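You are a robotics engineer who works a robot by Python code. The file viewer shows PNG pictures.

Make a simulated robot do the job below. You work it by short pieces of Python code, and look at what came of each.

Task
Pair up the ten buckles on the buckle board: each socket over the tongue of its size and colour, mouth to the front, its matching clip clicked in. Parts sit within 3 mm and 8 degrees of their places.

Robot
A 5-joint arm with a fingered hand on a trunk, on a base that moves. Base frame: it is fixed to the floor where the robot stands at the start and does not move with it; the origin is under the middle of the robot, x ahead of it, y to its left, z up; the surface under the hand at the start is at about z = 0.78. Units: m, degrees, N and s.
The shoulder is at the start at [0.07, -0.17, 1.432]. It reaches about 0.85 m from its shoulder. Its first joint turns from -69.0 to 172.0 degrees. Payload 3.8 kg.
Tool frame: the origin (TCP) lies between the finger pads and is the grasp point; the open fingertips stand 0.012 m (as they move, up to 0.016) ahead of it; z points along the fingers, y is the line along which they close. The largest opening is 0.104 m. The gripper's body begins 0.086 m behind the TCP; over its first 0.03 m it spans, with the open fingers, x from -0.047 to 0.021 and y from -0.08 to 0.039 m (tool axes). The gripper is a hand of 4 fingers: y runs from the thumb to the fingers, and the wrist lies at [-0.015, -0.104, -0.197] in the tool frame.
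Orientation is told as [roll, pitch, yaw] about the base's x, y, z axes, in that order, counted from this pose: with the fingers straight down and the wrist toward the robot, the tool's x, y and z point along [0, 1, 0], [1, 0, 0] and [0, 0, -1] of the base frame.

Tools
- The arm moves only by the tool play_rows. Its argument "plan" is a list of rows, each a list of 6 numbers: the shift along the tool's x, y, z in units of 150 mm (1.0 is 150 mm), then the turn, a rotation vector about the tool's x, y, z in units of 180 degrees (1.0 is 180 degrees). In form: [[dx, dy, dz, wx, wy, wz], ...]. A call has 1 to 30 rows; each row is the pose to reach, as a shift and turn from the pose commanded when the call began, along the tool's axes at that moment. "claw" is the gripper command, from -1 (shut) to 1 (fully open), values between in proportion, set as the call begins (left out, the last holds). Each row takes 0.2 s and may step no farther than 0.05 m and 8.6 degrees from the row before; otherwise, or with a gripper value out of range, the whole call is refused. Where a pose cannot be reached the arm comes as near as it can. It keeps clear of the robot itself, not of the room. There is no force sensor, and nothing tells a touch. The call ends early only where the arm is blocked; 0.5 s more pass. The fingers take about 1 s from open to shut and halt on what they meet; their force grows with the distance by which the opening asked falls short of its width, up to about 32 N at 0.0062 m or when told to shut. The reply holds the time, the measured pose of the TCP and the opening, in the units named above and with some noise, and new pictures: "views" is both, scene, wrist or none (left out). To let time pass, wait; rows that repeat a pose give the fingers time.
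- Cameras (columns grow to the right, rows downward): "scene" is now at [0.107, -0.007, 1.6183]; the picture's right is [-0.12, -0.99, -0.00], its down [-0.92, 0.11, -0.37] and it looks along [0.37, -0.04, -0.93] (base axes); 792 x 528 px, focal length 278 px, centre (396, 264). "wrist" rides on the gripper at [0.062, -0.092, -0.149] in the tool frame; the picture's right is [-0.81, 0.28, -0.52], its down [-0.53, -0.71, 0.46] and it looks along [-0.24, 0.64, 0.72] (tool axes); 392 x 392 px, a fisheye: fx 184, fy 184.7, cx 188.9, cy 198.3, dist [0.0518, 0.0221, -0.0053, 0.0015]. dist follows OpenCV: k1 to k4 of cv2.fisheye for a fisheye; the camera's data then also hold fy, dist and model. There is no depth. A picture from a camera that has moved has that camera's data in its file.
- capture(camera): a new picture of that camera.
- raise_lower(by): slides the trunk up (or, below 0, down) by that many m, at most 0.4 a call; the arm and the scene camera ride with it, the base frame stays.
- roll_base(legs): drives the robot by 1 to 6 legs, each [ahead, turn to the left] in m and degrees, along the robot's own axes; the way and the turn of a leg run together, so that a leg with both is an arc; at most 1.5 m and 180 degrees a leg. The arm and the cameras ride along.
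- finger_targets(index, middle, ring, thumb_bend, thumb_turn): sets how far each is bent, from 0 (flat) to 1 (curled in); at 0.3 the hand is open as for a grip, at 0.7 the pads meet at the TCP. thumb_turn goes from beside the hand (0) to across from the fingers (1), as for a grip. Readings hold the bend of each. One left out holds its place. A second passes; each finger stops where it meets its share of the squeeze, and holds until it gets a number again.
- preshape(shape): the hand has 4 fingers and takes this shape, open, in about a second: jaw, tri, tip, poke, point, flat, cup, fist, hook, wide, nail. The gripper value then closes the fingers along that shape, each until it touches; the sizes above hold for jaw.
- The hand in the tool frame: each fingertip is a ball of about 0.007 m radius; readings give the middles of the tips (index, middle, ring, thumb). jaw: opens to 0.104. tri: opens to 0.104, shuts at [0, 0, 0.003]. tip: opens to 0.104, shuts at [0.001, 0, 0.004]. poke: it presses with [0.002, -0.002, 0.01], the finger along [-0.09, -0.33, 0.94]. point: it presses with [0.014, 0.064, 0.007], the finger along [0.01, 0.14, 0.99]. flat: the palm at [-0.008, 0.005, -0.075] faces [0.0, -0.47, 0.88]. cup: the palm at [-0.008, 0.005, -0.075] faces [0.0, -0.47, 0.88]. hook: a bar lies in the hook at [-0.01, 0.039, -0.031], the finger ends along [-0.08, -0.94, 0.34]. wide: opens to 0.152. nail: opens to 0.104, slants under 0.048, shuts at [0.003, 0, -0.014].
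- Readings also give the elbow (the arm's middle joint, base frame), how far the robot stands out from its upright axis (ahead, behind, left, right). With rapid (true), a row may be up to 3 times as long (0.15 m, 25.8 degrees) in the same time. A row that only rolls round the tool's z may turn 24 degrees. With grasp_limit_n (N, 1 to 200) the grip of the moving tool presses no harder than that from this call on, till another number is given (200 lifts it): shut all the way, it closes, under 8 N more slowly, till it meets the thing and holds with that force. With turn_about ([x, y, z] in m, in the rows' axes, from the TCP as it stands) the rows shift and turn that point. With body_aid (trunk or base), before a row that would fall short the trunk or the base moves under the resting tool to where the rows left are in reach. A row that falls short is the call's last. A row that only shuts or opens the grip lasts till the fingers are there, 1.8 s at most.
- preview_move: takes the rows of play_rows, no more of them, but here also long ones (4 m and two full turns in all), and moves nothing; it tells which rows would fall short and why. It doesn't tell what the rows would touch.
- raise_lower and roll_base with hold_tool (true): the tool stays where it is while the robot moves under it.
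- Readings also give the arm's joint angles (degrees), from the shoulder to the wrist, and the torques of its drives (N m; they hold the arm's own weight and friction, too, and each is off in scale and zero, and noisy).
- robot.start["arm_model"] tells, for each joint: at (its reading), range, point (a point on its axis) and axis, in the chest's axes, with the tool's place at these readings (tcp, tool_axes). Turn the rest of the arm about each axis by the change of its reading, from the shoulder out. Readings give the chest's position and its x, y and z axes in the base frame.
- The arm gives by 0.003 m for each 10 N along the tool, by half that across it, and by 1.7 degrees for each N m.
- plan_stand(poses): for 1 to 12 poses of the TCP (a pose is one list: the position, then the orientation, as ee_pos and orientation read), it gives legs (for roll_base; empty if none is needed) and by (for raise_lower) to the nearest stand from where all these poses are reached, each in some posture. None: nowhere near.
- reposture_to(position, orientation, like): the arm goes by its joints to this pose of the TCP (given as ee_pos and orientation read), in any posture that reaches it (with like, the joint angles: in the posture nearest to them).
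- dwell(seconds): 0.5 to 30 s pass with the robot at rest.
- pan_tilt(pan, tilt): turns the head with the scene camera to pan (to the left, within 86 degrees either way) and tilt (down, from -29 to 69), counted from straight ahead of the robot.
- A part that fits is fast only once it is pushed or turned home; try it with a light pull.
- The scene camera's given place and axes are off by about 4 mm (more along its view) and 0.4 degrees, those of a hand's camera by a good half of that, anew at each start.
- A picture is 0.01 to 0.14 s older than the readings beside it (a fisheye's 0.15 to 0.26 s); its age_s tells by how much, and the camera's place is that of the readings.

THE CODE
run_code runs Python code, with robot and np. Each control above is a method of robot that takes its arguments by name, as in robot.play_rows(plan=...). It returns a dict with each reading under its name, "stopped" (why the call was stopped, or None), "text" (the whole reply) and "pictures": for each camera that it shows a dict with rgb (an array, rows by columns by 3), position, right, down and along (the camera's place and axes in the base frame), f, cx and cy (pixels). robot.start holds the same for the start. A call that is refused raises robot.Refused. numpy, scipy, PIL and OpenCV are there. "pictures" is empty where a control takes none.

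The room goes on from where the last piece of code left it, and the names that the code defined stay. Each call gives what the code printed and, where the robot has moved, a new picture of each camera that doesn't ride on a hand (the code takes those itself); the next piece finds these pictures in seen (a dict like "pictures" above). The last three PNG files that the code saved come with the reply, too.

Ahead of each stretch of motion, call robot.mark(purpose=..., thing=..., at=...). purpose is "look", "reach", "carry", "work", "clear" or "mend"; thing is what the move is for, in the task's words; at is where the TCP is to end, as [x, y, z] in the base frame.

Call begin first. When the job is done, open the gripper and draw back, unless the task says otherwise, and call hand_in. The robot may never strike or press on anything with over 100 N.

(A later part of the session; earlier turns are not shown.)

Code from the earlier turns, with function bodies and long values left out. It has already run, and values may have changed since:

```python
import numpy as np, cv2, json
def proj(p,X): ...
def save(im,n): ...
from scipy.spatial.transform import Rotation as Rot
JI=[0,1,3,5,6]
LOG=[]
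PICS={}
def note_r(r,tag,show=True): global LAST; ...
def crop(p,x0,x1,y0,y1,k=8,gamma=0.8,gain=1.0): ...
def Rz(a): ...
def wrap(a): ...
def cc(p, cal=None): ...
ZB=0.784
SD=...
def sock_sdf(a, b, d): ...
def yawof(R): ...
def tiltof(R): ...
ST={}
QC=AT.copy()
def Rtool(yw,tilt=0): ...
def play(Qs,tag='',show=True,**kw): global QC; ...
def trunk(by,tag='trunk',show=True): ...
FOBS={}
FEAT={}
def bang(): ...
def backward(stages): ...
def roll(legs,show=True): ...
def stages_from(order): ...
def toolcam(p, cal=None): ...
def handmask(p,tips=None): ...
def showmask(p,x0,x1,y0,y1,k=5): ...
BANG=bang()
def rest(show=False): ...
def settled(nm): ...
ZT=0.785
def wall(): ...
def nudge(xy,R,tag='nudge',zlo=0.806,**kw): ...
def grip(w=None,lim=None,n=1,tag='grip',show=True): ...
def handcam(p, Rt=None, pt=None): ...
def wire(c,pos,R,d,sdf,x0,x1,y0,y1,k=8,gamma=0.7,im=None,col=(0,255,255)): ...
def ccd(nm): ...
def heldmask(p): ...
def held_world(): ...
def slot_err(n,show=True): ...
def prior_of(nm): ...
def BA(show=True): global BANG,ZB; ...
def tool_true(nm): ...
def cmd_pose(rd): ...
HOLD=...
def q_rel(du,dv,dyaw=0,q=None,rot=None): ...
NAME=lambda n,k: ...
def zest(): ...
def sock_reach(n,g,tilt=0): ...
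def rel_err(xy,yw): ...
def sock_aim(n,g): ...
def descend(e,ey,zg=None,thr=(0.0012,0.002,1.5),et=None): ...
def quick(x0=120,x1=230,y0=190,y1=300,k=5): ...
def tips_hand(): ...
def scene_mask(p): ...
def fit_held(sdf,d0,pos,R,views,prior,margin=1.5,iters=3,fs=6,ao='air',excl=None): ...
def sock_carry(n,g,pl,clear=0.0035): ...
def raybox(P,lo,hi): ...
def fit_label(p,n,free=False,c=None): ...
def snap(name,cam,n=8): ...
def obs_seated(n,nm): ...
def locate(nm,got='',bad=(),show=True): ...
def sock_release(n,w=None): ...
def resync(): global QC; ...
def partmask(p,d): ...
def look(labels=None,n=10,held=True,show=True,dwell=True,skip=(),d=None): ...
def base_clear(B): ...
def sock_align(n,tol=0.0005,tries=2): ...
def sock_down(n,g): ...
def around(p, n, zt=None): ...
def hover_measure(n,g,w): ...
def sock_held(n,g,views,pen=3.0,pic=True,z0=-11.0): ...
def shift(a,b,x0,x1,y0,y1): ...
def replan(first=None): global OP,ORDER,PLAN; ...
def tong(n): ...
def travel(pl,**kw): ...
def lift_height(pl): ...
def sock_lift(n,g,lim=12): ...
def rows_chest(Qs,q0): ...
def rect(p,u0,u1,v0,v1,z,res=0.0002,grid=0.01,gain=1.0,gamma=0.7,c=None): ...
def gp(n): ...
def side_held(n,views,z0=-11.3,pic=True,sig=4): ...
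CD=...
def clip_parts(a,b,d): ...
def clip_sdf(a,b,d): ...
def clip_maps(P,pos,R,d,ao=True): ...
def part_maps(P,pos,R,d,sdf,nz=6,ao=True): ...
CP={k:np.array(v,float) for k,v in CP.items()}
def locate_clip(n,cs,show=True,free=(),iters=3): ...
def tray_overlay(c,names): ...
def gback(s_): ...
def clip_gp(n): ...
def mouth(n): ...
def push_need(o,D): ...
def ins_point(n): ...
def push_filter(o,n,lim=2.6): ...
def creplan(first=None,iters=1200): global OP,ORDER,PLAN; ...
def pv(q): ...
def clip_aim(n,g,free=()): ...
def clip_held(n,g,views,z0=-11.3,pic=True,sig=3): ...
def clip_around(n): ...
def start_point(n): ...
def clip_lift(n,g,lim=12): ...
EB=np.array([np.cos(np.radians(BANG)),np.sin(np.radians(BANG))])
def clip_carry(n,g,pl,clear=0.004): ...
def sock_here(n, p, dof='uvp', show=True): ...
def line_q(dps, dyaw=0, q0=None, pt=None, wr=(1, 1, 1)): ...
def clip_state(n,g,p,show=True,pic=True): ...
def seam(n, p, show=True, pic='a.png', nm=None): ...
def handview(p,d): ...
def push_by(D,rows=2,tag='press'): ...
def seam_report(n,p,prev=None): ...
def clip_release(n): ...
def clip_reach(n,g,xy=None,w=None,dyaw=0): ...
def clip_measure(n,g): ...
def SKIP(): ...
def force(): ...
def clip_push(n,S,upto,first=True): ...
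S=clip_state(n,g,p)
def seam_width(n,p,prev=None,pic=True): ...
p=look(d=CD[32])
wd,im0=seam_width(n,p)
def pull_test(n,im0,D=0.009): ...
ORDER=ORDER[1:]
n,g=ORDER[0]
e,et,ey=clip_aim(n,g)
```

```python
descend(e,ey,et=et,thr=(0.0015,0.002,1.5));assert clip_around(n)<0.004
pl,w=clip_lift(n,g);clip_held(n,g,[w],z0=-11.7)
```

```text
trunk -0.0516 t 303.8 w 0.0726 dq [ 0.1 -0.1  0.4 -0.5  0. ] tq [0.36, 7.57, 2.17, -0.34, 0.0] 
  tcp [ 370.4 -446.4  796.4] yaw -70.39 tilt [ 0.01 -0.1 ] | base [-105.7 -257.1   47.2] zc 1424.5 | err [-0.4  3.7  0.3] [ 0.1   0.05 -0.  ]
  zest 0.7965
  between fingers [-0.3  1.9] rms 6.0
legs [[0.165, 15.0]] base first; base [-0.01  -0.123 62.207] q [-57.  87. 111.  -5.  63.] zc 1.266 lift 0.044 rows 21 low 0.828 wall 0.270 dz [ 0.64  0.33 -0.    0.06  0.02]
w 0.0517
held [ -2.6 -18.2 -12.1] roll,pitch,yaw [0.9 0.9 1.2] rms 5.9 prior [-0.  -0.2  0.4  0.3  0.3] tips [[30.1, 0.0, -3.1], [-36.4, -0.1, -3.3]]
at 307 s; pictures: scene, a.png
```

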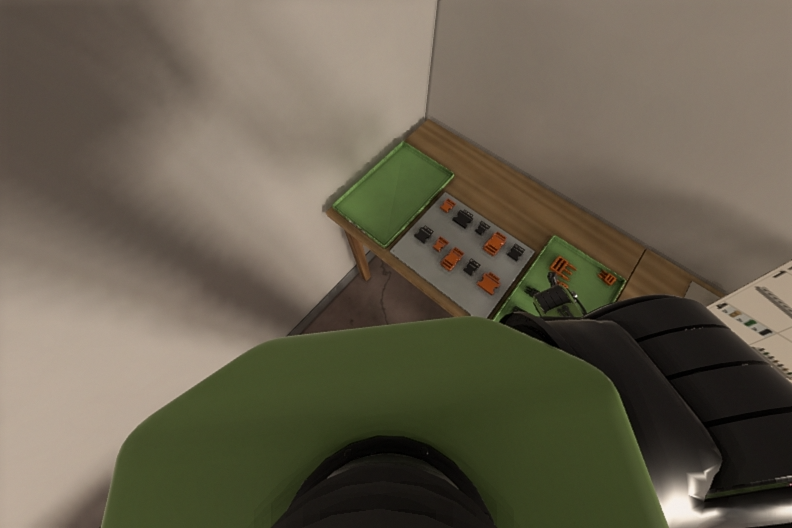

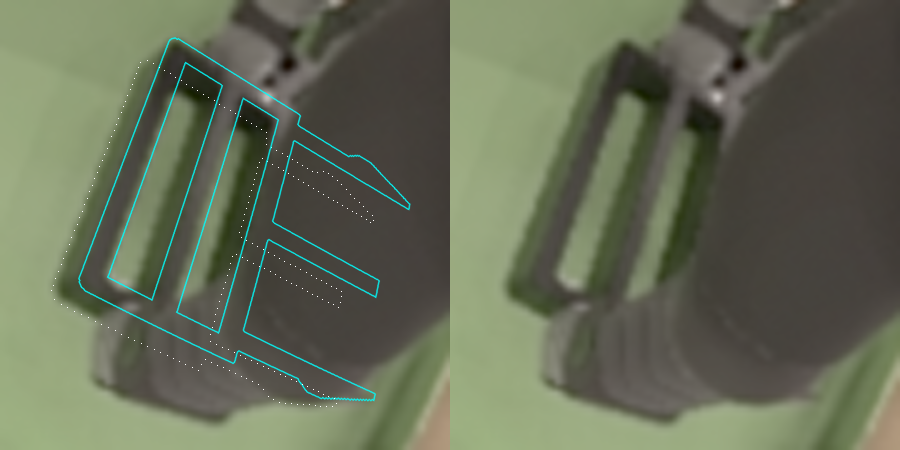

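```python
def clip_state(n,g,p,show=True,pic=True,fit=None):
    d=CD[int(n[1:])];fit=(g==270) if fit is None else fit
    if fit: pos,R,m,ang,c=sock_here(n,p,show=show)
    else:
        c=ccd(ST['nm']);pos,R=SEAT.get(n,(np.r_[tong(n),ZB],Rz(180+BANG)));m=pos+R@np.array([SD[int(n[1:])]['L']-6.2,0,0])/1e3;ang=wrap(np.degrees(np.arctan2(R[1,0],R[0,0]))-180)
    cpos,cR=held_world();tip=cpos+cR@[d['Lp']/1e3,0,0];e=np.array([np.cos(np.radians(ang)),np.sin(np.radians(ang))]);nrm=np.array([-e[1],e[0]])
    S=dict(gap=(m-cpos)[:2]@e,side=(m-tip)[:2]@nrm,side0=(m-cpos)[:2]@nrm,dz=ZB-cpos[2],dyaw=ang-np.degrees(np.arctan2(cR[1,0],cR[0,0])),e=e,nrm=nrm,slot=pos[:2]-tong(n))
    if show: print('  shoulder gap %.1f (prongs %.1f) side tip %.1f shoulder %.1f dz %.1f dyaw %.1f'%(S['gap']*1e3,d['Lp'],S['side']*1e3,S['side0']*1e3,S['dz']*1e3,S['dyaw']))
    if pic:
        uv=proj(c,m if g==270 else cpos).round().astype(int);bx=(uv[0]-55,uv[0]+55,uv[1]-50,uv[1]+50)
        im=wire(c,pos,R,SD[int(n[1:])],sock_sdf,*bx,6,gamma=0.6);im=wire(c,cpos,cR,d,clip_sdf,*bx,6,im=im,col=(0,255,0));save(np.concatenate([im,crop(p,*bx,6,gamma=0.6)],1),'a.png')
    return S
SEAT={}
def clip_measure(n,g):
    d=CD[int(n[1:])];p=look(d=d);p['mask']=heldmask(p);clip_held(n,g,[p],z0=-11.8,pic=False);S=clip_state(n,g,p);return p,S
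print([k for k in FEAT if k.startswith('t')],[k for k in FOBS if k[1]=='tB50'],FEAT.get('tB50'),tong('B50'))
clip_carry(n,g,pl,clear=0.002)
p,S=clip_measure(n,g);save(crop(p,0,392,0,392,3,gamma=0.6),'b.png')
```

```text
[] [] None [ 0.53694029 -0.02445401]
  landed off [ 2.2  2.3 -0.6]
aim [437.1 -22.1] tcp [434.2 -22.9 807.9] q [-57.5  85.4 116.8 -10.6  62.6] w 0.0517
W89 ['B38', 'O20', 'O32'] [] tcp [435.7 -23.  807.5] yaw 89.28 -read [ 1.5  0.2 -0.1] -cmd [-0.5  0.8  0.1]
held [ -2.4 -20.2 -11.6] roll,pitch,yaw [-0.7 -0.5  1.5] rms 4.7 prior [-0.6  0.1 -0.3 -0.2  0.4] tips [[30.1, 0.0, -3.1], [-37.0, -2.0, -2.8]]
  shoulder gap 38.7 (prongs 34.2) side tip 0.4 shoulder 0.6 dz -3.0 dyaw -0.4
at 317 s; pictures: scene, a.png, b.png
```

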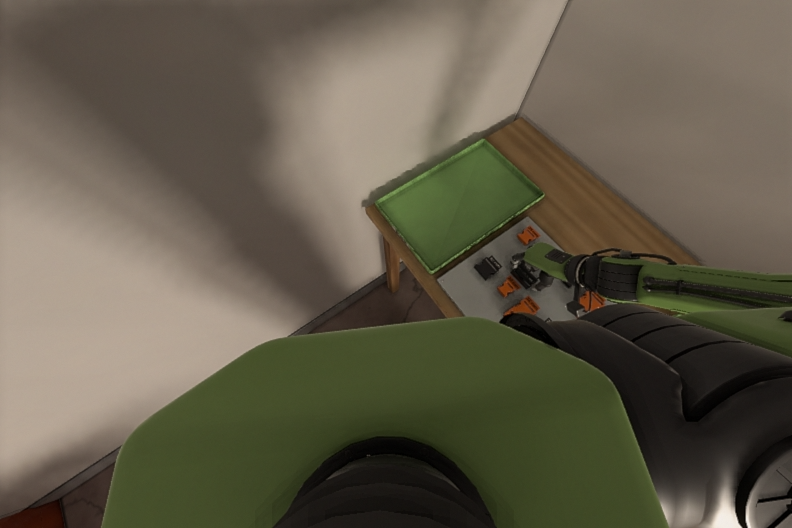

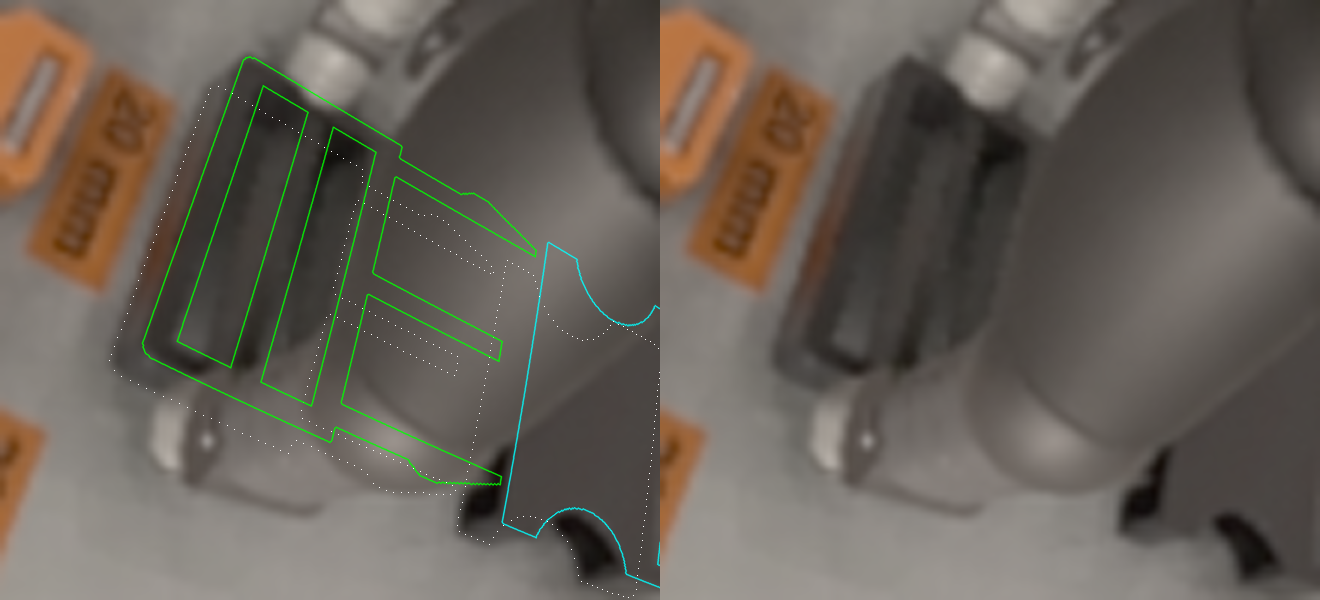

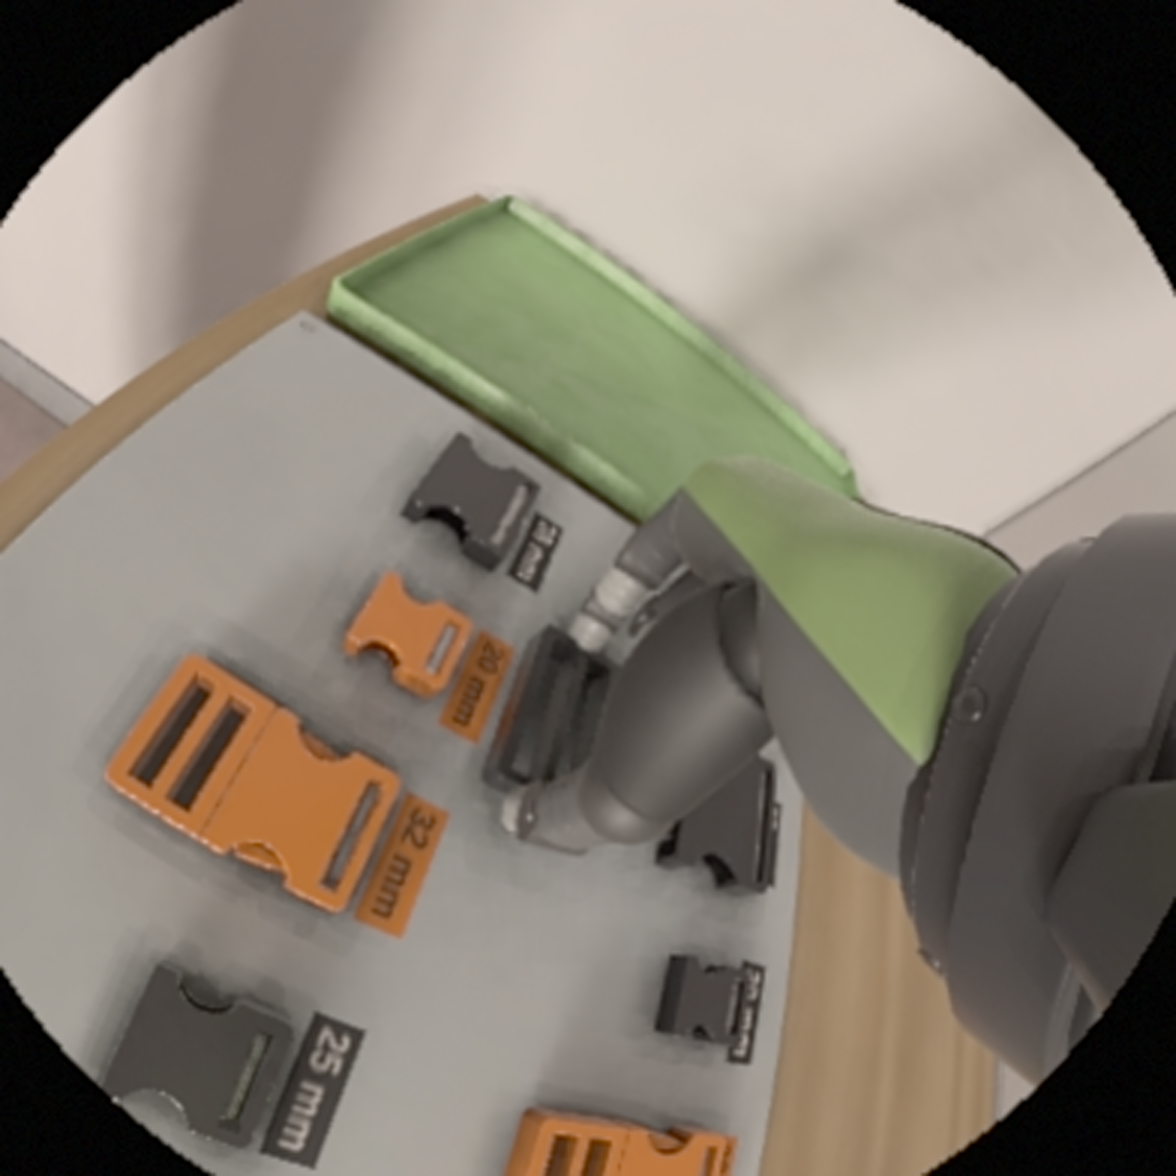

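```python
for d_ in LOG[-9:]: print(d_['tag'],d_['clock'],(np.array(d_['fingertips'])[[0,3]]*1e3).round(1).tolist(),d_['gripper_width'],[v for k,v in d_.items() if 'bend' in k or 'finger' in k and k!='fingertips'],(d_['pT']*1e3).round(1),np.array(d_['joint torques'])[JI])
def handview2(p,d,pos,R):
    c=handcam(p);a=np.arange(-12,d['Lb']+10,0.1);b=np.arange(-d['W']/2-10,d['W']/2+10,0.1);A,B=np.meshgrid(a,b,indexing='ij')
    X=pos+np.stack([-A,-B,np.full(A.shape,d['h'])],-1)@R.T/1e3;uv=proj(c,X.reshape(-1,3)).reshape(A.shape+(2,)).astype(np.float32)
    im=cv2.remap(c['rgb'].astype(np.float32),uv[...,0],uv[...,1],cv2.INTER_CUBIC);im=255*(im.clip(0,255)/90).clip(0,1)**0.6
    body,slot,_=clip_parts(-A,-B,d);im[(np.abs(body)<0.06)|(np.abs(slot)<0.06)]=[0,255,255];return im
save(np.concatenate([handview2(q,CD[50],HOLD['pos'],HOLD['R']) for q in (w,p)],1),'a.png')
```

```text
arm 302.1 [[-0.7, 42.9, 3.7], [-0.1, -43.1, 3.4]] 0.0726 [[0.43, 0.93, 0.95, 0.41, 1.0]] [ 368.8 -448.2  849.1] [-0.31  8.12  2.45 -0.31  0.13]
dwell 302.6 [[-0.7, 42.9, 3.7], [-0.1, -43.1, 3.4]] 0.0726 [[0.43, 0.93, 0.95, 0.41, 1.0]] [ 371.1 -448.3  848.9] [ 0.16  7.49  2.41 -0.46  0.11]
trunk 303.8 [[-0.7, 42.9, 3.7], [-0.1, -43.1, 3.4]] 0.0726 [[0.43, 0.93, 0.95, 0.41, 1.0]] [ 370.4 -446.4  796.4] [ 0.36  7.57  2.17 -0.34  0.  ]
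grip 305.8 [[0.0, 30.1, 3.1], [-0.1, -36.4, 3.3]] 0.0517 [[0.52, 0.99, 1.0, 0.48, 1.0]] [ 370.4 -446.6  796.2] [-0.1   8.1   2.69 -0.43  0.08]
trunk 306.9 [[0.0, 30.1, 3.1], [-0.1, -36.4, 3.3]] 0.0517 [[0.52, 1.0, 1.0, 0.48, 1.0]] [ 370.6 -447.1  840.3] [-0.33  8.69  3.06 -0.53  0.17]
roll 308.8 [[0.0, 30.1, 3.1], [-0.1, -36.4, 3.3]] 0.0517 [[0.52, 1.0, 1.0, 0.48, 1.0]] [ 499.6 -187.9  840.4] [-0.25  8.68  2.36 -0.57  0.02]
arm 313.5 [[0.0, 30.1, 3.1], [-0.1, -36.4, 3.3]] 0.0517 [[0.52, 1.0, 1.0, 0.48, 1.0]] [ 434.5  -23.4 1011.4] [2.97 6.33 1.25 0.3  0.12]
trunk 316.4 [[0.0, 30.1, 3.1], [-0.1, -36.4, 3.3]] 0.0517 [[0.52, 1.0, 1.0, 0.48, 1.0]] [434.2 -22.9 807.9] [2.29 6.9  1.26 0.32 0.11]
dwell 316.9 [[0.0, 30.1, 3.1], [-2.0, -37.0, 2.8]] 0.0513 [[0.52, 1.0, 1.0, 0.48, 1.0]] [434.3 -23.2 807.5] [2.35 7.29 1.56 0.25 0.1 ]
at 317 s; pictures: a.png
```

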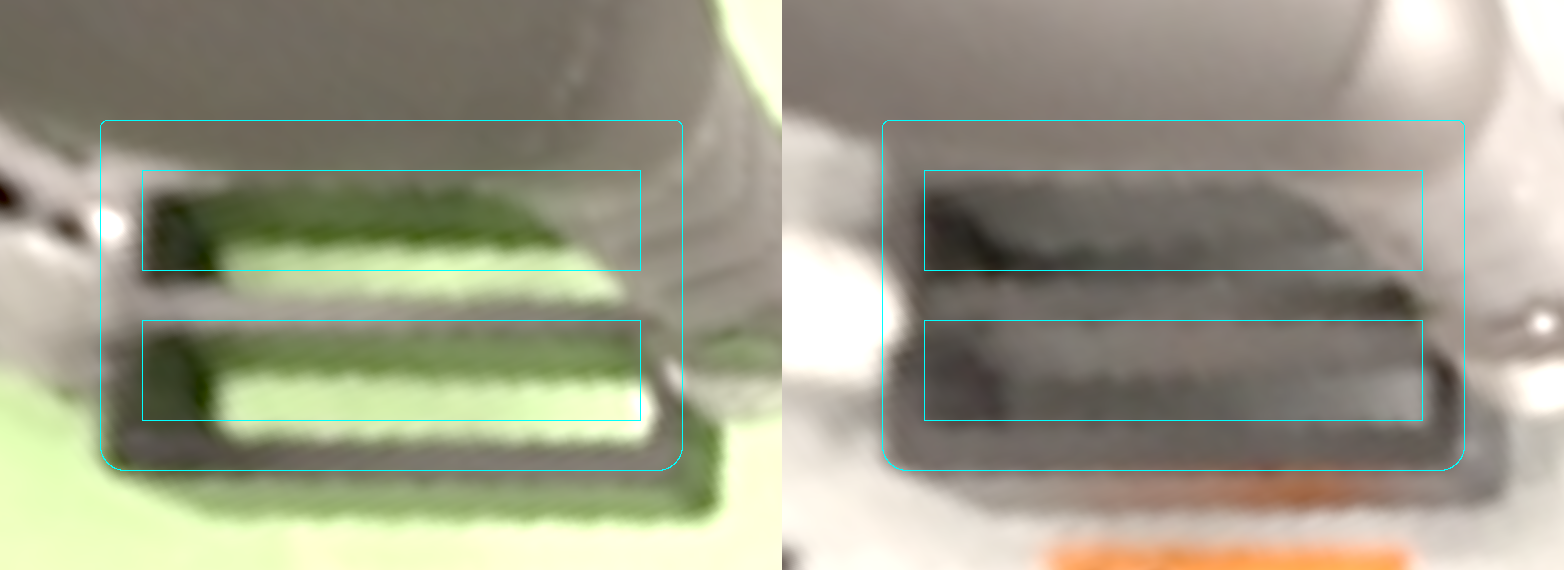

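```python
p2=look(d=CD[50],n=24);p2['mask']=heldmask(p2)
d_=LAST;print((np.array(d_['fingertips'])[[0,3]]*1e3).round(1).tolist(),d_['gripper_width'])
Rn=Rz(-90.);pos0=np.array([-2.6,-18.2,-12.1])/1e3
def stretch(im,lo=None,hi=None):
    g_=im.mean(-1);lo=np.percentile(g_,0.5) if lo is None else lo;hi=np.percentile(g_,70) if hi is None else hi;return 255*((im-lo)/(hi-lo)).clip(0,1)
def hv(p,d,pos,R):
    c=handcam(p);a=np.arange(-4,d['Lb']+10,0.1);b=np.arange(-d['W']/2-16,d['W']/2+20,0.1);A,B=np.meshgrid(a,b,indexing='ij')
    X=pos+np.stack([-A,-B,np.full(A.shape,d['h'])],-1)@R.T/1e3;uv=proj(c,X.reshape(-1,3)).reshape(A.shape+(2,)).astype(np.float32)
    im=stretch(cv2.remap(c['rgb'].astype(np.float32),uv[...,0],uv[...,1],cv2.INTER_CUBIC))
    body,slot,_=clip_parts(-A,-B,d);im[((np.abs(body)<0.06)|(np.abs(slot)<0.06))&((np.round((A+B)*10)%10)<3)]=[255,0,0];return im
save(np.concatenate([hv(q,CD[50],pos0,Rz(1.2)@Rn) for q in (w,p,p2)],0),'a.png')
```

```text
W90 ['B20', 'B38', 'O20', 'O32'] [] tcp [435.7 -23.1 807.4] yaw 89.30 -read [ 1.3  0.1 -0. ] -cmd [-0.5  0.7  0.1]
[[0.0, 30.1, 3.1], [-2.0, -37.0, 2.8]] 0.051
at 317 s; pictures: scene, a.png
```

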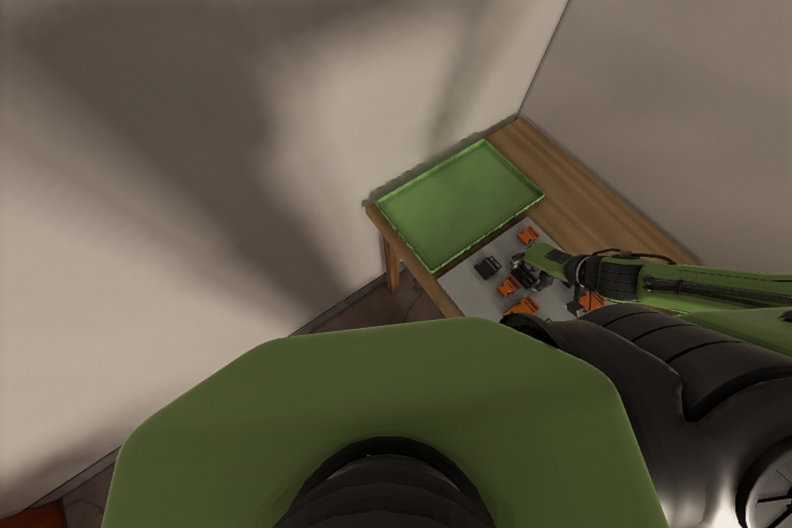

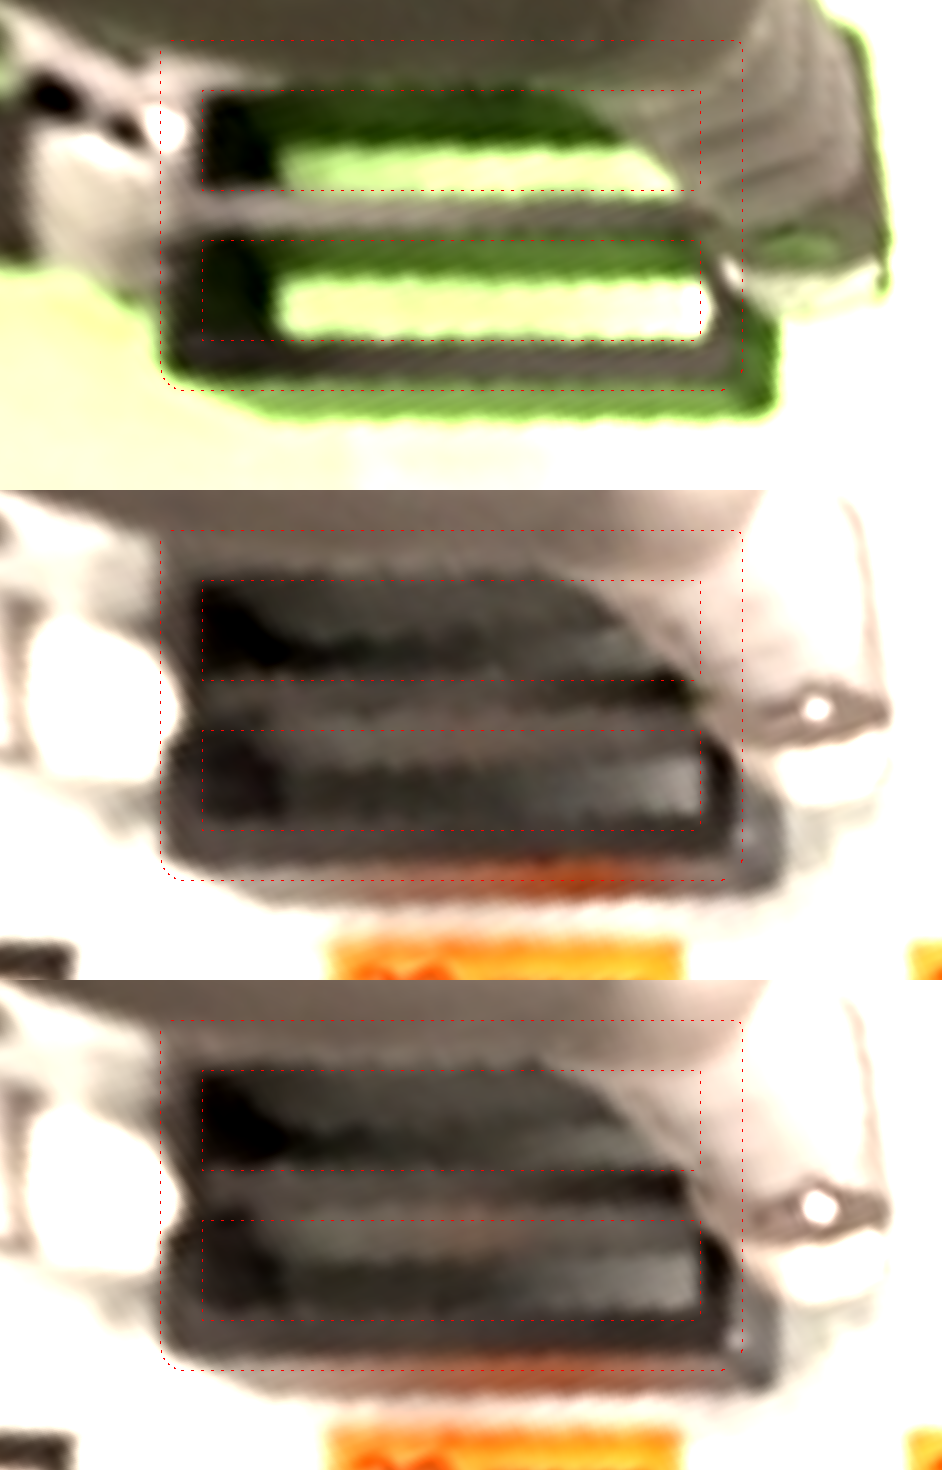

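```python
clip_held(n,g,[p,p2],z0=-11.8,pic=False);S=clip_state(n,g,p2,pic=False)
S['dyaw']=min(S['dyaw'],-0.6);S['dz']+=0.0003
clip_push(n,S,S['gap']-CD[50]['Lp']/1e3+0.008)
p=look(d=CD[50]);p['mask']=heldmask(p);clip_held(n,g,[p],z0=-11.8,pic=False);S=clip_state(n,g,p);print(force())
```

```text
held [ -2.3 -20.3 -11.1] roll,pitch,yaw [-1.2 -1.8  1.1] rms 4.9 prior [-1.   0.2 -0.6 -0.6  0.3] tips [[30.1, 0.0, -3.1], [-37.0, -2.0, -2.8]]
  shoulder gap 38.5 (prongs 34.2) side tip 0.6 shoulder 0.6 dz -3.4 dyaw 0.0
  rot [ 2.1  -0.07 -0.07] q [-56.1  83.  113.8  -7.2  61.2]
  force [ 1.5 -4.8  5.2] w 0.0506
W91 ['B20', 'B38', 'O20'] [] tcp [447.2 -22.  804.9] yaw 88.55 -read [ 0.5  0.2 -0.3] -cmd [-1.1  1.3  0.5]
held [ -2.9 -18.7 -12.1] roll,pitch,yaw [0.1 0.7 0.3] rms 3.7 prior [-0.4 -0.1  0.   0.2  0.1] tips [[30.1, 0.0, -3.1], [-37.0, 1.5, -2.6]]
  shoulder gap 28.6 (prongs 34.2) side tip 0.8 shoulder -0.1 dz 0.3 dyaw 1.5
[ 0.9 -2.3  1.5]
at 319 s; pictures: scene, a.png
```

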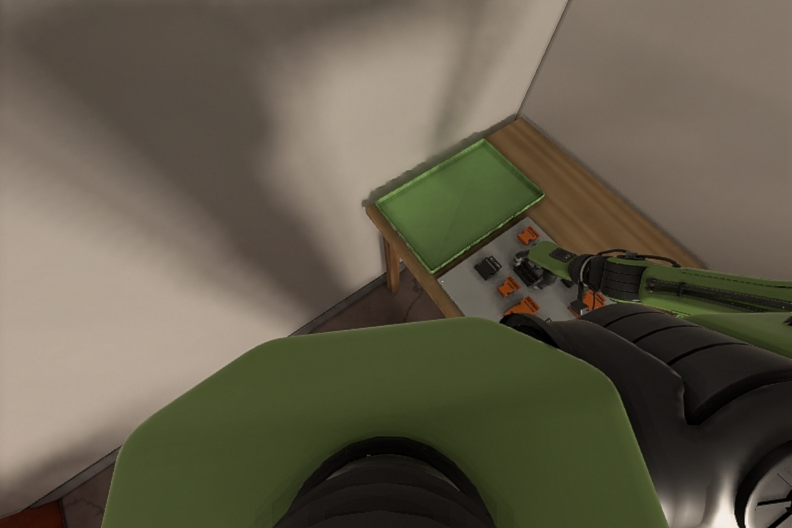

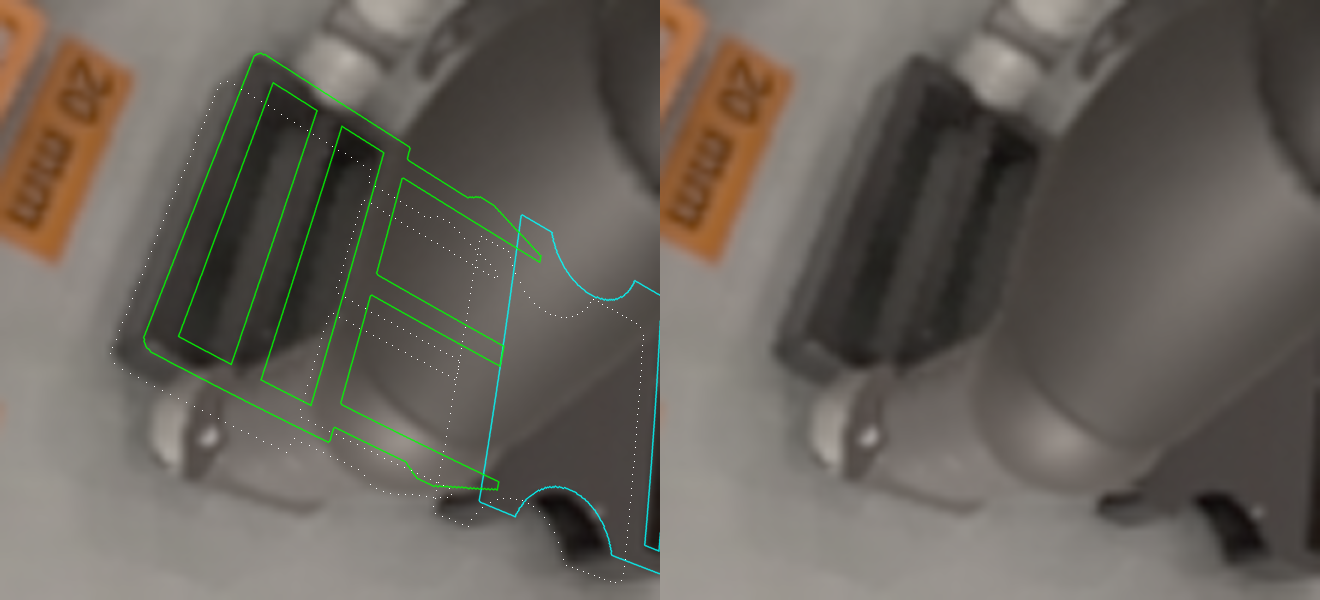

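```python
print(tiltof(ST['R']),Rot.from_matrix(ST['R']@Rtool(yawof(ST['R'])).T).as_rotvec(degrees=True))
for D in (0.005,0.01,0.02,0.033):
    for dz in (0,0.001,0.002):
        Qs=line_q([np.r_[EB*D,dz]]);print(D,dz,line_q.rot.round(2),Qs[-1].round(1))
c=ccd(ST['nm']);save(np.concatenate([crop(q,205,275,250,310,10,gamma=0.5) for q in (p2,p)],1),'a.png')
```

```text
[0.08835426 2.09457655] [2.09660632 0.03552663 0.00161644]
0.005 0 [-0.03  0.    0.  ] [-56.   83.4 113.   -6.3  61.6]
0.005 0.001 [-0.74  0.02  0.02] [-56.3  84.5 113.3  -6.9  62.6]
0.005 0.002 [-1.47 -0.05 -0.02] [-56.6  85.6 113.7  -7.7  63.5]
0.01 0 [ 0. -0. -0.] [-55.8  83.8 112.1  -5.4  62. ]
0.01 0.001 [-0.74  0.05  0.04] [-56.2  84.9 112.4  -6.   63. ]
0.01 0.002 [-1.51  0.01  0.01] [-56.5  86.  112.8  -6.8  64. ]
0.02 0 [ 0.27 -0.06 -0.04] [-55.4  84.1 110.2  -3.5  62.5]
0.02 0.001 [-0.49  0.09  0.05] [-55.8  85.4 110.5  -4.   63.6]
0.02 0.002 [-1.33  0.17  0.09] [-56.3  86.7 110.8  -4.6  64.7]
0.033 0 [ 1.02 -0.39 -0.23] [-54.6  83.9 107.9  -1.2  62.4]
0.033 0.001 [ 0.3  -0.11 -0.06] [-55.1  85.1 108.   -1.4  63.5]
0.033 0.002 [-0.5   0.17  0.09] [-55.6  86.5 108.1  -1.6  64.7]
at 319 s; pictures: a.png
```

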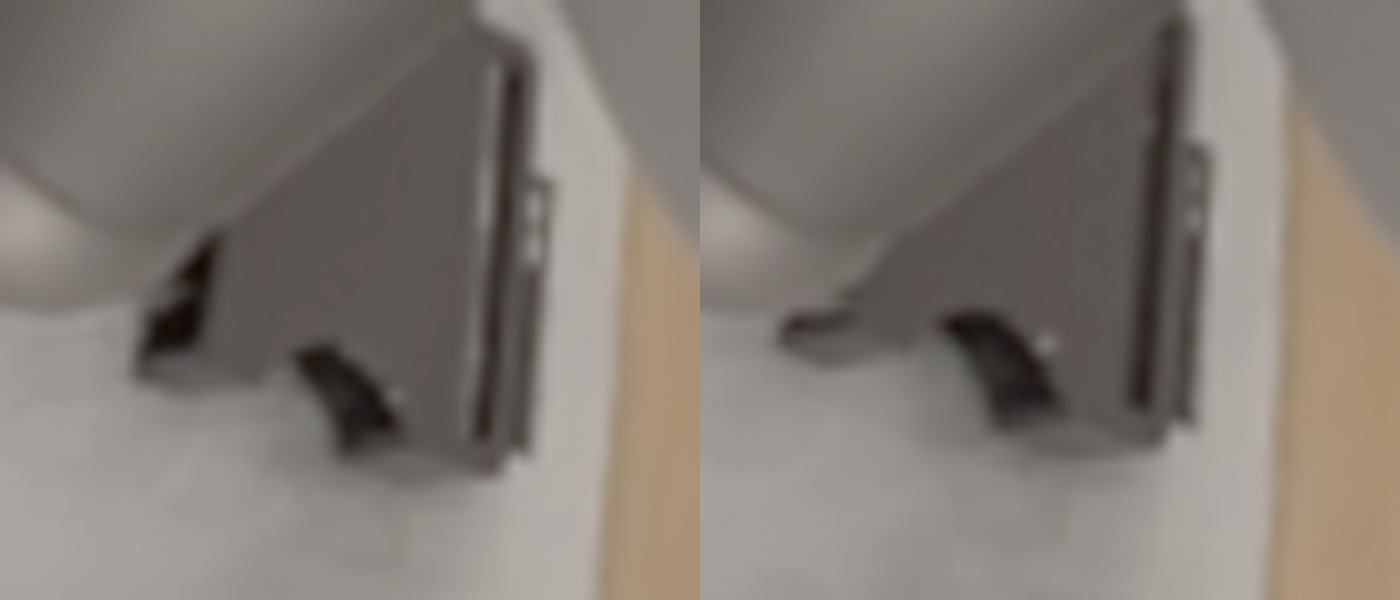

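```python
trunk(-0.0025,show=False)
upto=S['gap']+0.0035
xs=[0.0005,0.003]+list(np.linspace(0.003,upto-0.003,7)[1:])+[upto];zs=[0.002]+[0.0027]*(len(xs)-1);dy=[0.3]+[0.7]*(len(xs)-1)
Qs=line_q([np.r_[EB*x,z] for x,z in zip(xs,zs)],dyaw=dy);print(line_q.rot.round(2));txt=robot.preview_move(plan=rows_chest(Qs,QC))['text'];assert txt.startswith('every row'),txt
play(Qs,'push');print(force())
p=look(d=CD[50]);p['mask']=heldmask(p);clip_held(n,g,[p],z0=-11.8,pic=False);S=clip_state(n,g,p);print(force())
save(crop(p,150,275,195,310,8,gamma=0.5),'b.png')
```

```text
[-1.05  0.38  0.2 ]
push t 321.9 w 0.0507 dq [-0.2  0.5  0.5 -0.5  0.6] tq [4.37, 8.38, -1.4, -0.83, -0.09] ["joints allow a turn about the tool's z of: [0.0, 0.0]"]
  tcp [478.4 -20.4 805.7] yaw 89.38 tilt [0.57 0.92] | base [ -10.4 -122.9   61.7] zc 1261.2 | err [-1.7  2.5  1.3] [-0.21  0.31 -0.04]
[ 6.4 -3.4  6.7]
W92 ['B20', 'B38', 'O20', 'B25'] [] tcp [477.8 -21.2 804.9] yaw 89.34 -read [-0.6 -0.8 -0.7] -cmd [-2.4  1.8  0.5]
held [ -3.6 -17.3 -12.2] roll,pitch,yaw [-0.   1.   0.5] rms 3.6 prior [-0.5 -0.  -0.   0.3  0.1] tips [[29.0, -0.1, -3.8], [-37.6, 1.3, -2.1]]
  shoulder gap -0.6 (prongs 34.2) side tip 0.4 shoulder 0.1 dz 0.4 dyaw 0.5
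[ 6.5 -3.9  6.4]
at 322 s; pictures: scene, a.png, b.png
```

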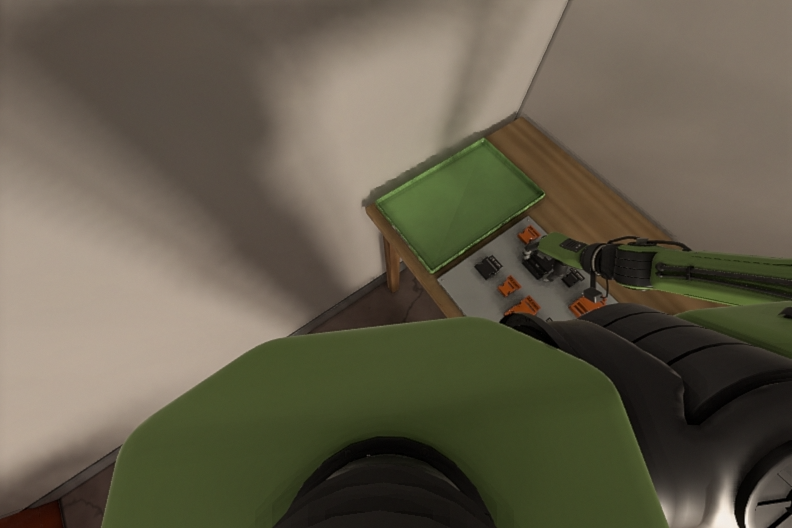

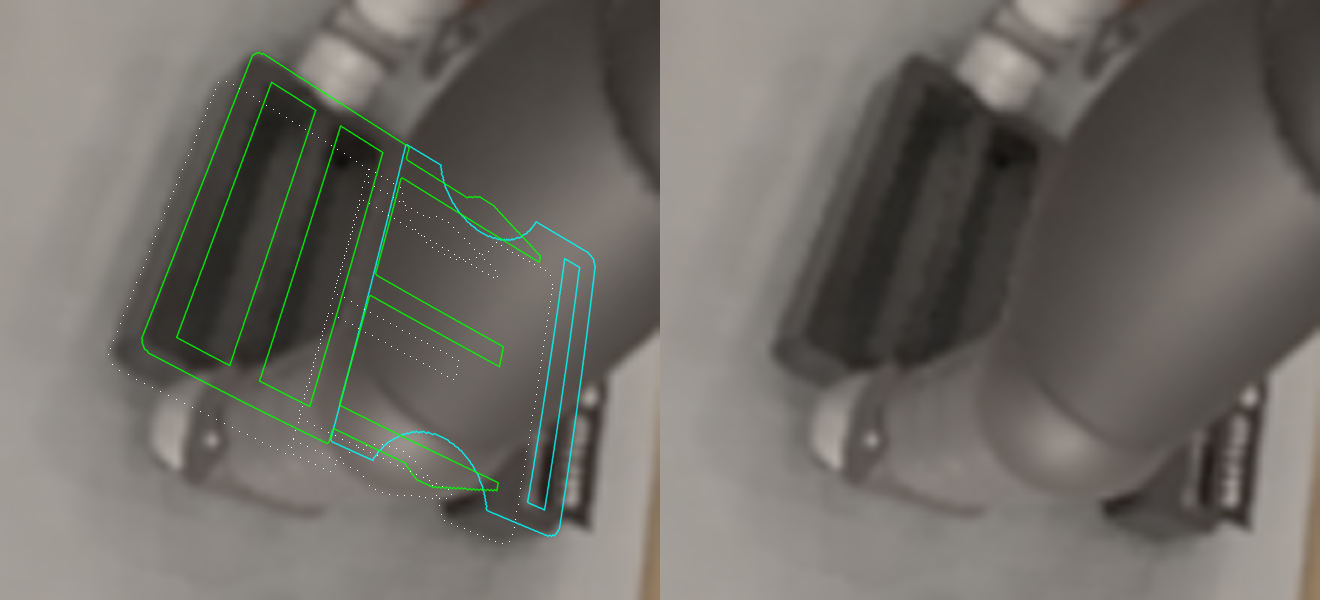

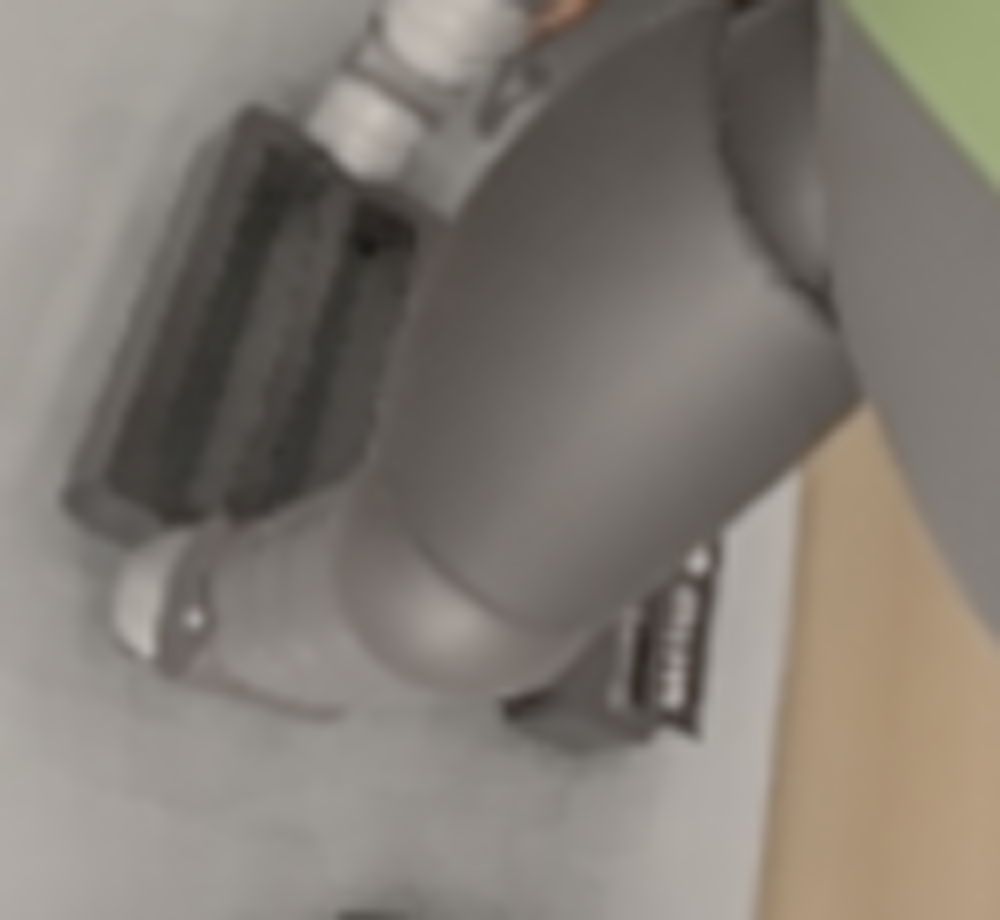

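```python
def recheck(n,g,pic=True):
    d=CD[int(n[1:])];p=look(d=d);p['mask']=heldmask(p);clip_held(n,g,[p],z0=-12.0,pic=False);S=clip_state(n,g,p,pic=pic,fit=False);print('  force',force());return p,S
Qs=line_q([np.r_[EB*0.002,0]]);play(Qs,'press',show=False);print(force())
Qs=line_q([np.r_[-EB*x,0] for x in np.linspace(0,0.011,4)[1:]]);play(Qs,'pull',show=False)
p,S=recheck(n,g)
```

```text
[ 8.  -3.1  8. ]
W93 ['B20', 'B38', 'O20', 'B25'] [] tcp [473.9 -21.9 804.2] yaw 89.34 -read [-0.5 -0.3 -0.4] -cmd [ 1.7  1.1 -0.4]
held [ -2.9 -20.6 -12.3] roll,pitch,yaw [-0.1  0.8  1. ] rms 3.9 prior [-0.4 -0.1 -0.   0.3  0.3] tips [[31.2, -0.9, -3.5], [-38.4, -2.7, -3.3]]
  shoulder gap 0.1 (prongs 34.2) side tip 0.2 shoulder 0.2 dz 1.2 dyaw 0.0
  force [-2.7 -1.1  2.7]
at 324 s; pictures: scene, a.png
```

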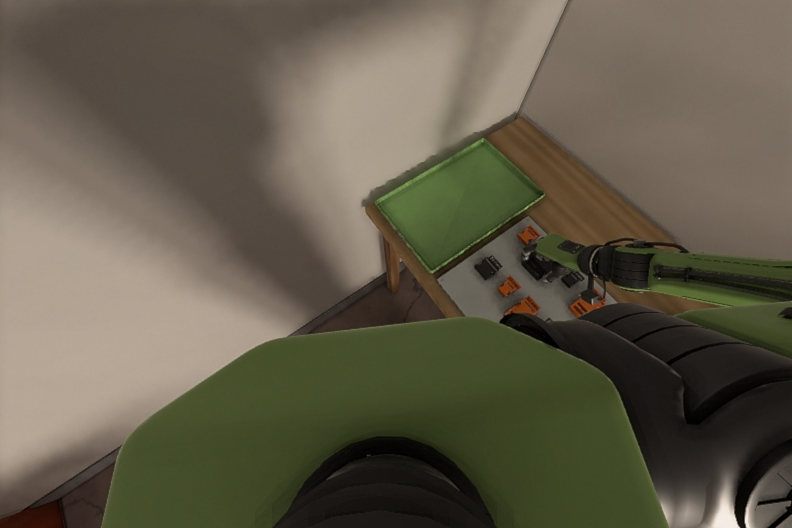

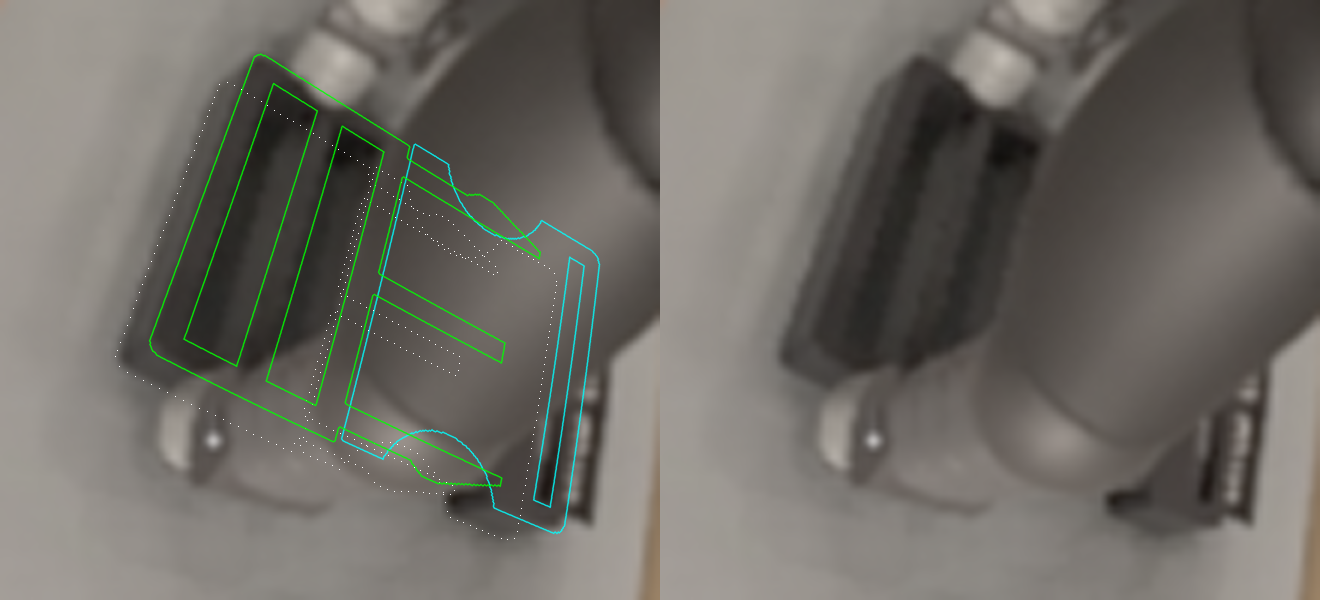

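```python
clip_release(n)
cs=[cc(PICS[k]) for k in ('W81','W82')];print([(c['position']*1e3).round() for c in cs])
old=CP['O25'].copy()
for c in cs:
    c['mask']=handmask(c);CP['O25']=old.copy();locate_clip('O25',[c])
u,v,ph=CP['O25'];ims=[]
for c in cs:
    uv=proj(c,np.array([u,v,ZT])).round().astype(int);bx=(uv[0]-35,uv[0]+45,uv[1]-40,uv[1]+40);ims.append(wire(c,np.array([u,v,ZT]),Rz(ph),CD[25],clip_sdf,*bx,8,gamma=0.7))
save(np.concatenate(ims,1),'a.png')
```

```text
open 0.0692
[array([ 576., -376.,  987.]), array([ 577., -375., 1005.])]
O25 shoulder [ 650.6 -510.3   83.4] rms 8.5 {}
O25 shoulder [ 651.5 -507.9   83.6] rms 9.4 {}
at 326 s; pictures: scene, a.png
```

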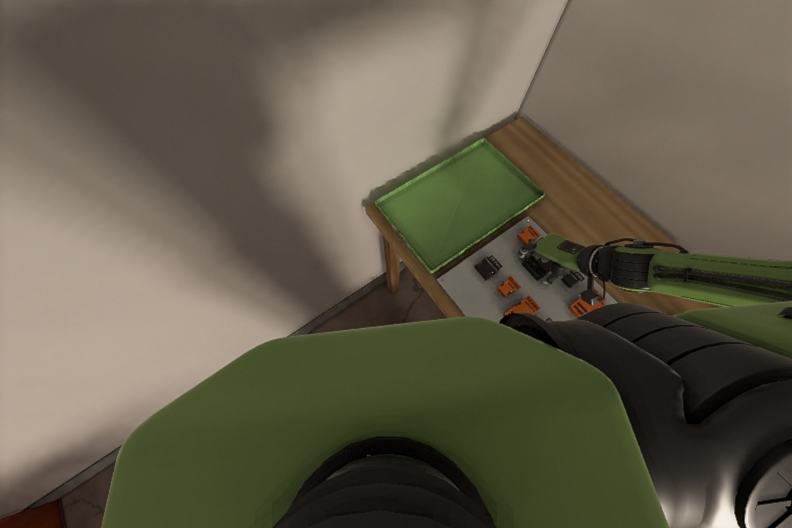

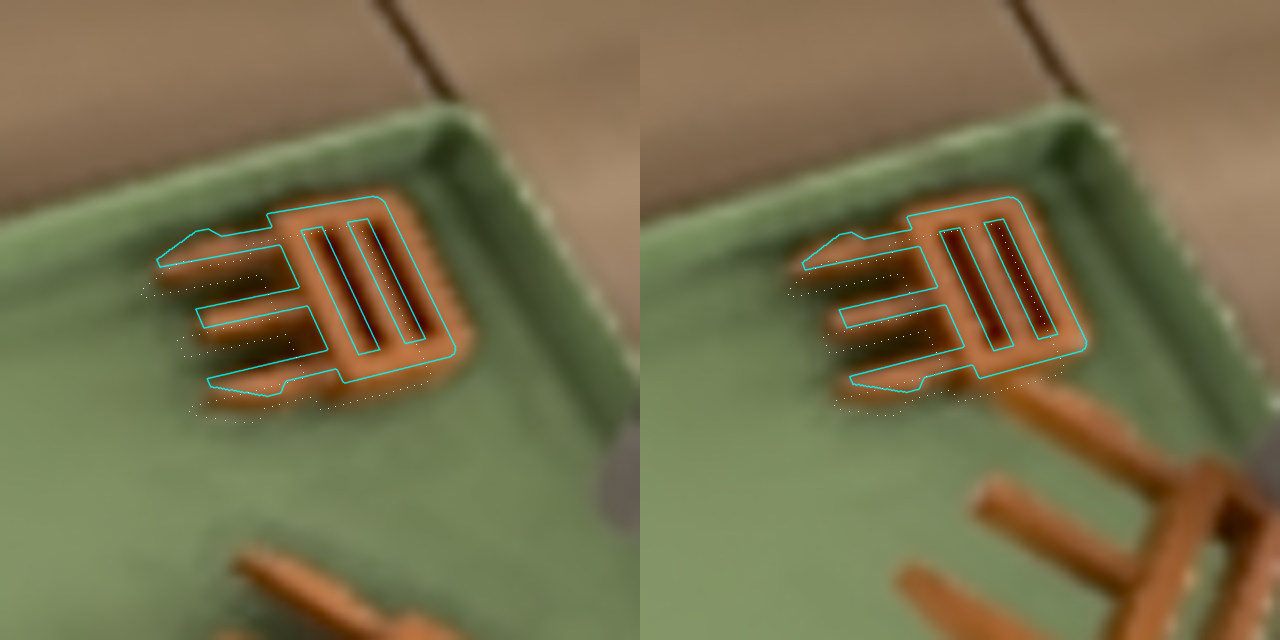

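```python
c=cs[0]
ims=[rect(None,0.61,0.70,-0.58,-0.43,z,c=c,res=0.00015,gamma=0.8) for z in (ZT,0.803)]
save(np.concatenate(ims,0),'a.png')
for z in (ZT,0.795,0.800,0.803):
    us=np.arange(0.655,0.70,0.001);out=[]
    X=np.stack(np.broadcast_arrays(us[:,None],np.arange(-0.47,-0.44,0.001)[None],z),-1);uv=proj(c,X).astype(np.float32)
    im=cv2.remap(c['rgb'].astype(np.float32),uv[...,0],uv[...,1],cv2.INTER_CUBIC).mean(1)
    print(z,[(int(round(a*1e3)),int(b[1]),int(b[1]-b[0])) for a,b in zip(us,im)][::2])
```

```text
0.785 [(655, 108, 17), (657, 107, 17), (659, 105, 17), (661, 100, 17), (663, 95, 16), (665, 94, 16), (667, 96, 16), (669, 92, 15), (671, 88, 15), (673, 91, 16), (675, 98, 18), (677, 105, 20), (679, 110, 21), (681, 120, 21), (683, 116, 13), (685, 70, -1), (687, 48, -14), (689, 53, -19), (691, 60, -21), (693, 62, -22), (695, 65, -23), (697, 69, -23), (699, 73, -24)]
0.795 [(655, 102, 16), (657, 96, 16), (659, 92, 16), (661, 93, 16), (663, 94, 16), (665, 87, 15), (667, 85, 15), (669, 91, 16), (671, 100, 19), (673, 106, 21), (675, 113, 21), (677, 123, 17), (679, 88, 3), (681, 50, -11), (683, 51, -18), (685, 59, -21), (687, 62, -22), (689, 66, -23), (691, 69, -23), (693, 73, -24), (695, 79, -25), (697, 83, -27), (699, 85, -27)]
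0.8 [(655, 95, 16), (657, 91, 15), (659, 92, 16), (661, 92, 15), (663, 85, 14), (665, 84, 15), (667, 91, 17), (669, 101, 19), (671, 106, 21), (673, 116, 21), (675, 118, 14), (677, 70, -2), (679, 49, -15), (681, 55, -19), (683, 61, -21), (685, 64, -22), (687, 68, -23), (689, 72, -24), (691, 77, -25), (693, 82, -26), (695, 85, -27), (697, 86, -28), (699, 87, -28)]
0.803 [(655, 91, 15), (657, 91, 15), (659, 92, 15), (661, 86, 14), (663, 82, 14), (665, 87, 16), (667, 98, 18), (669, 105, 21), (671, 113, 21), (673, 122, 16), (675, 81, 1), (677, 49, -13), (679, 54, -19), (681, 61, -21), (683, 63, -22), (685, 68, -23), (687, 72, -24), (689, 76, -25), (691, 82, -26), (693, 85, -27), (695, 87, -28), (697, 87, -28), (699, 88, -28)]
at 326 s; pictures: a.png
```

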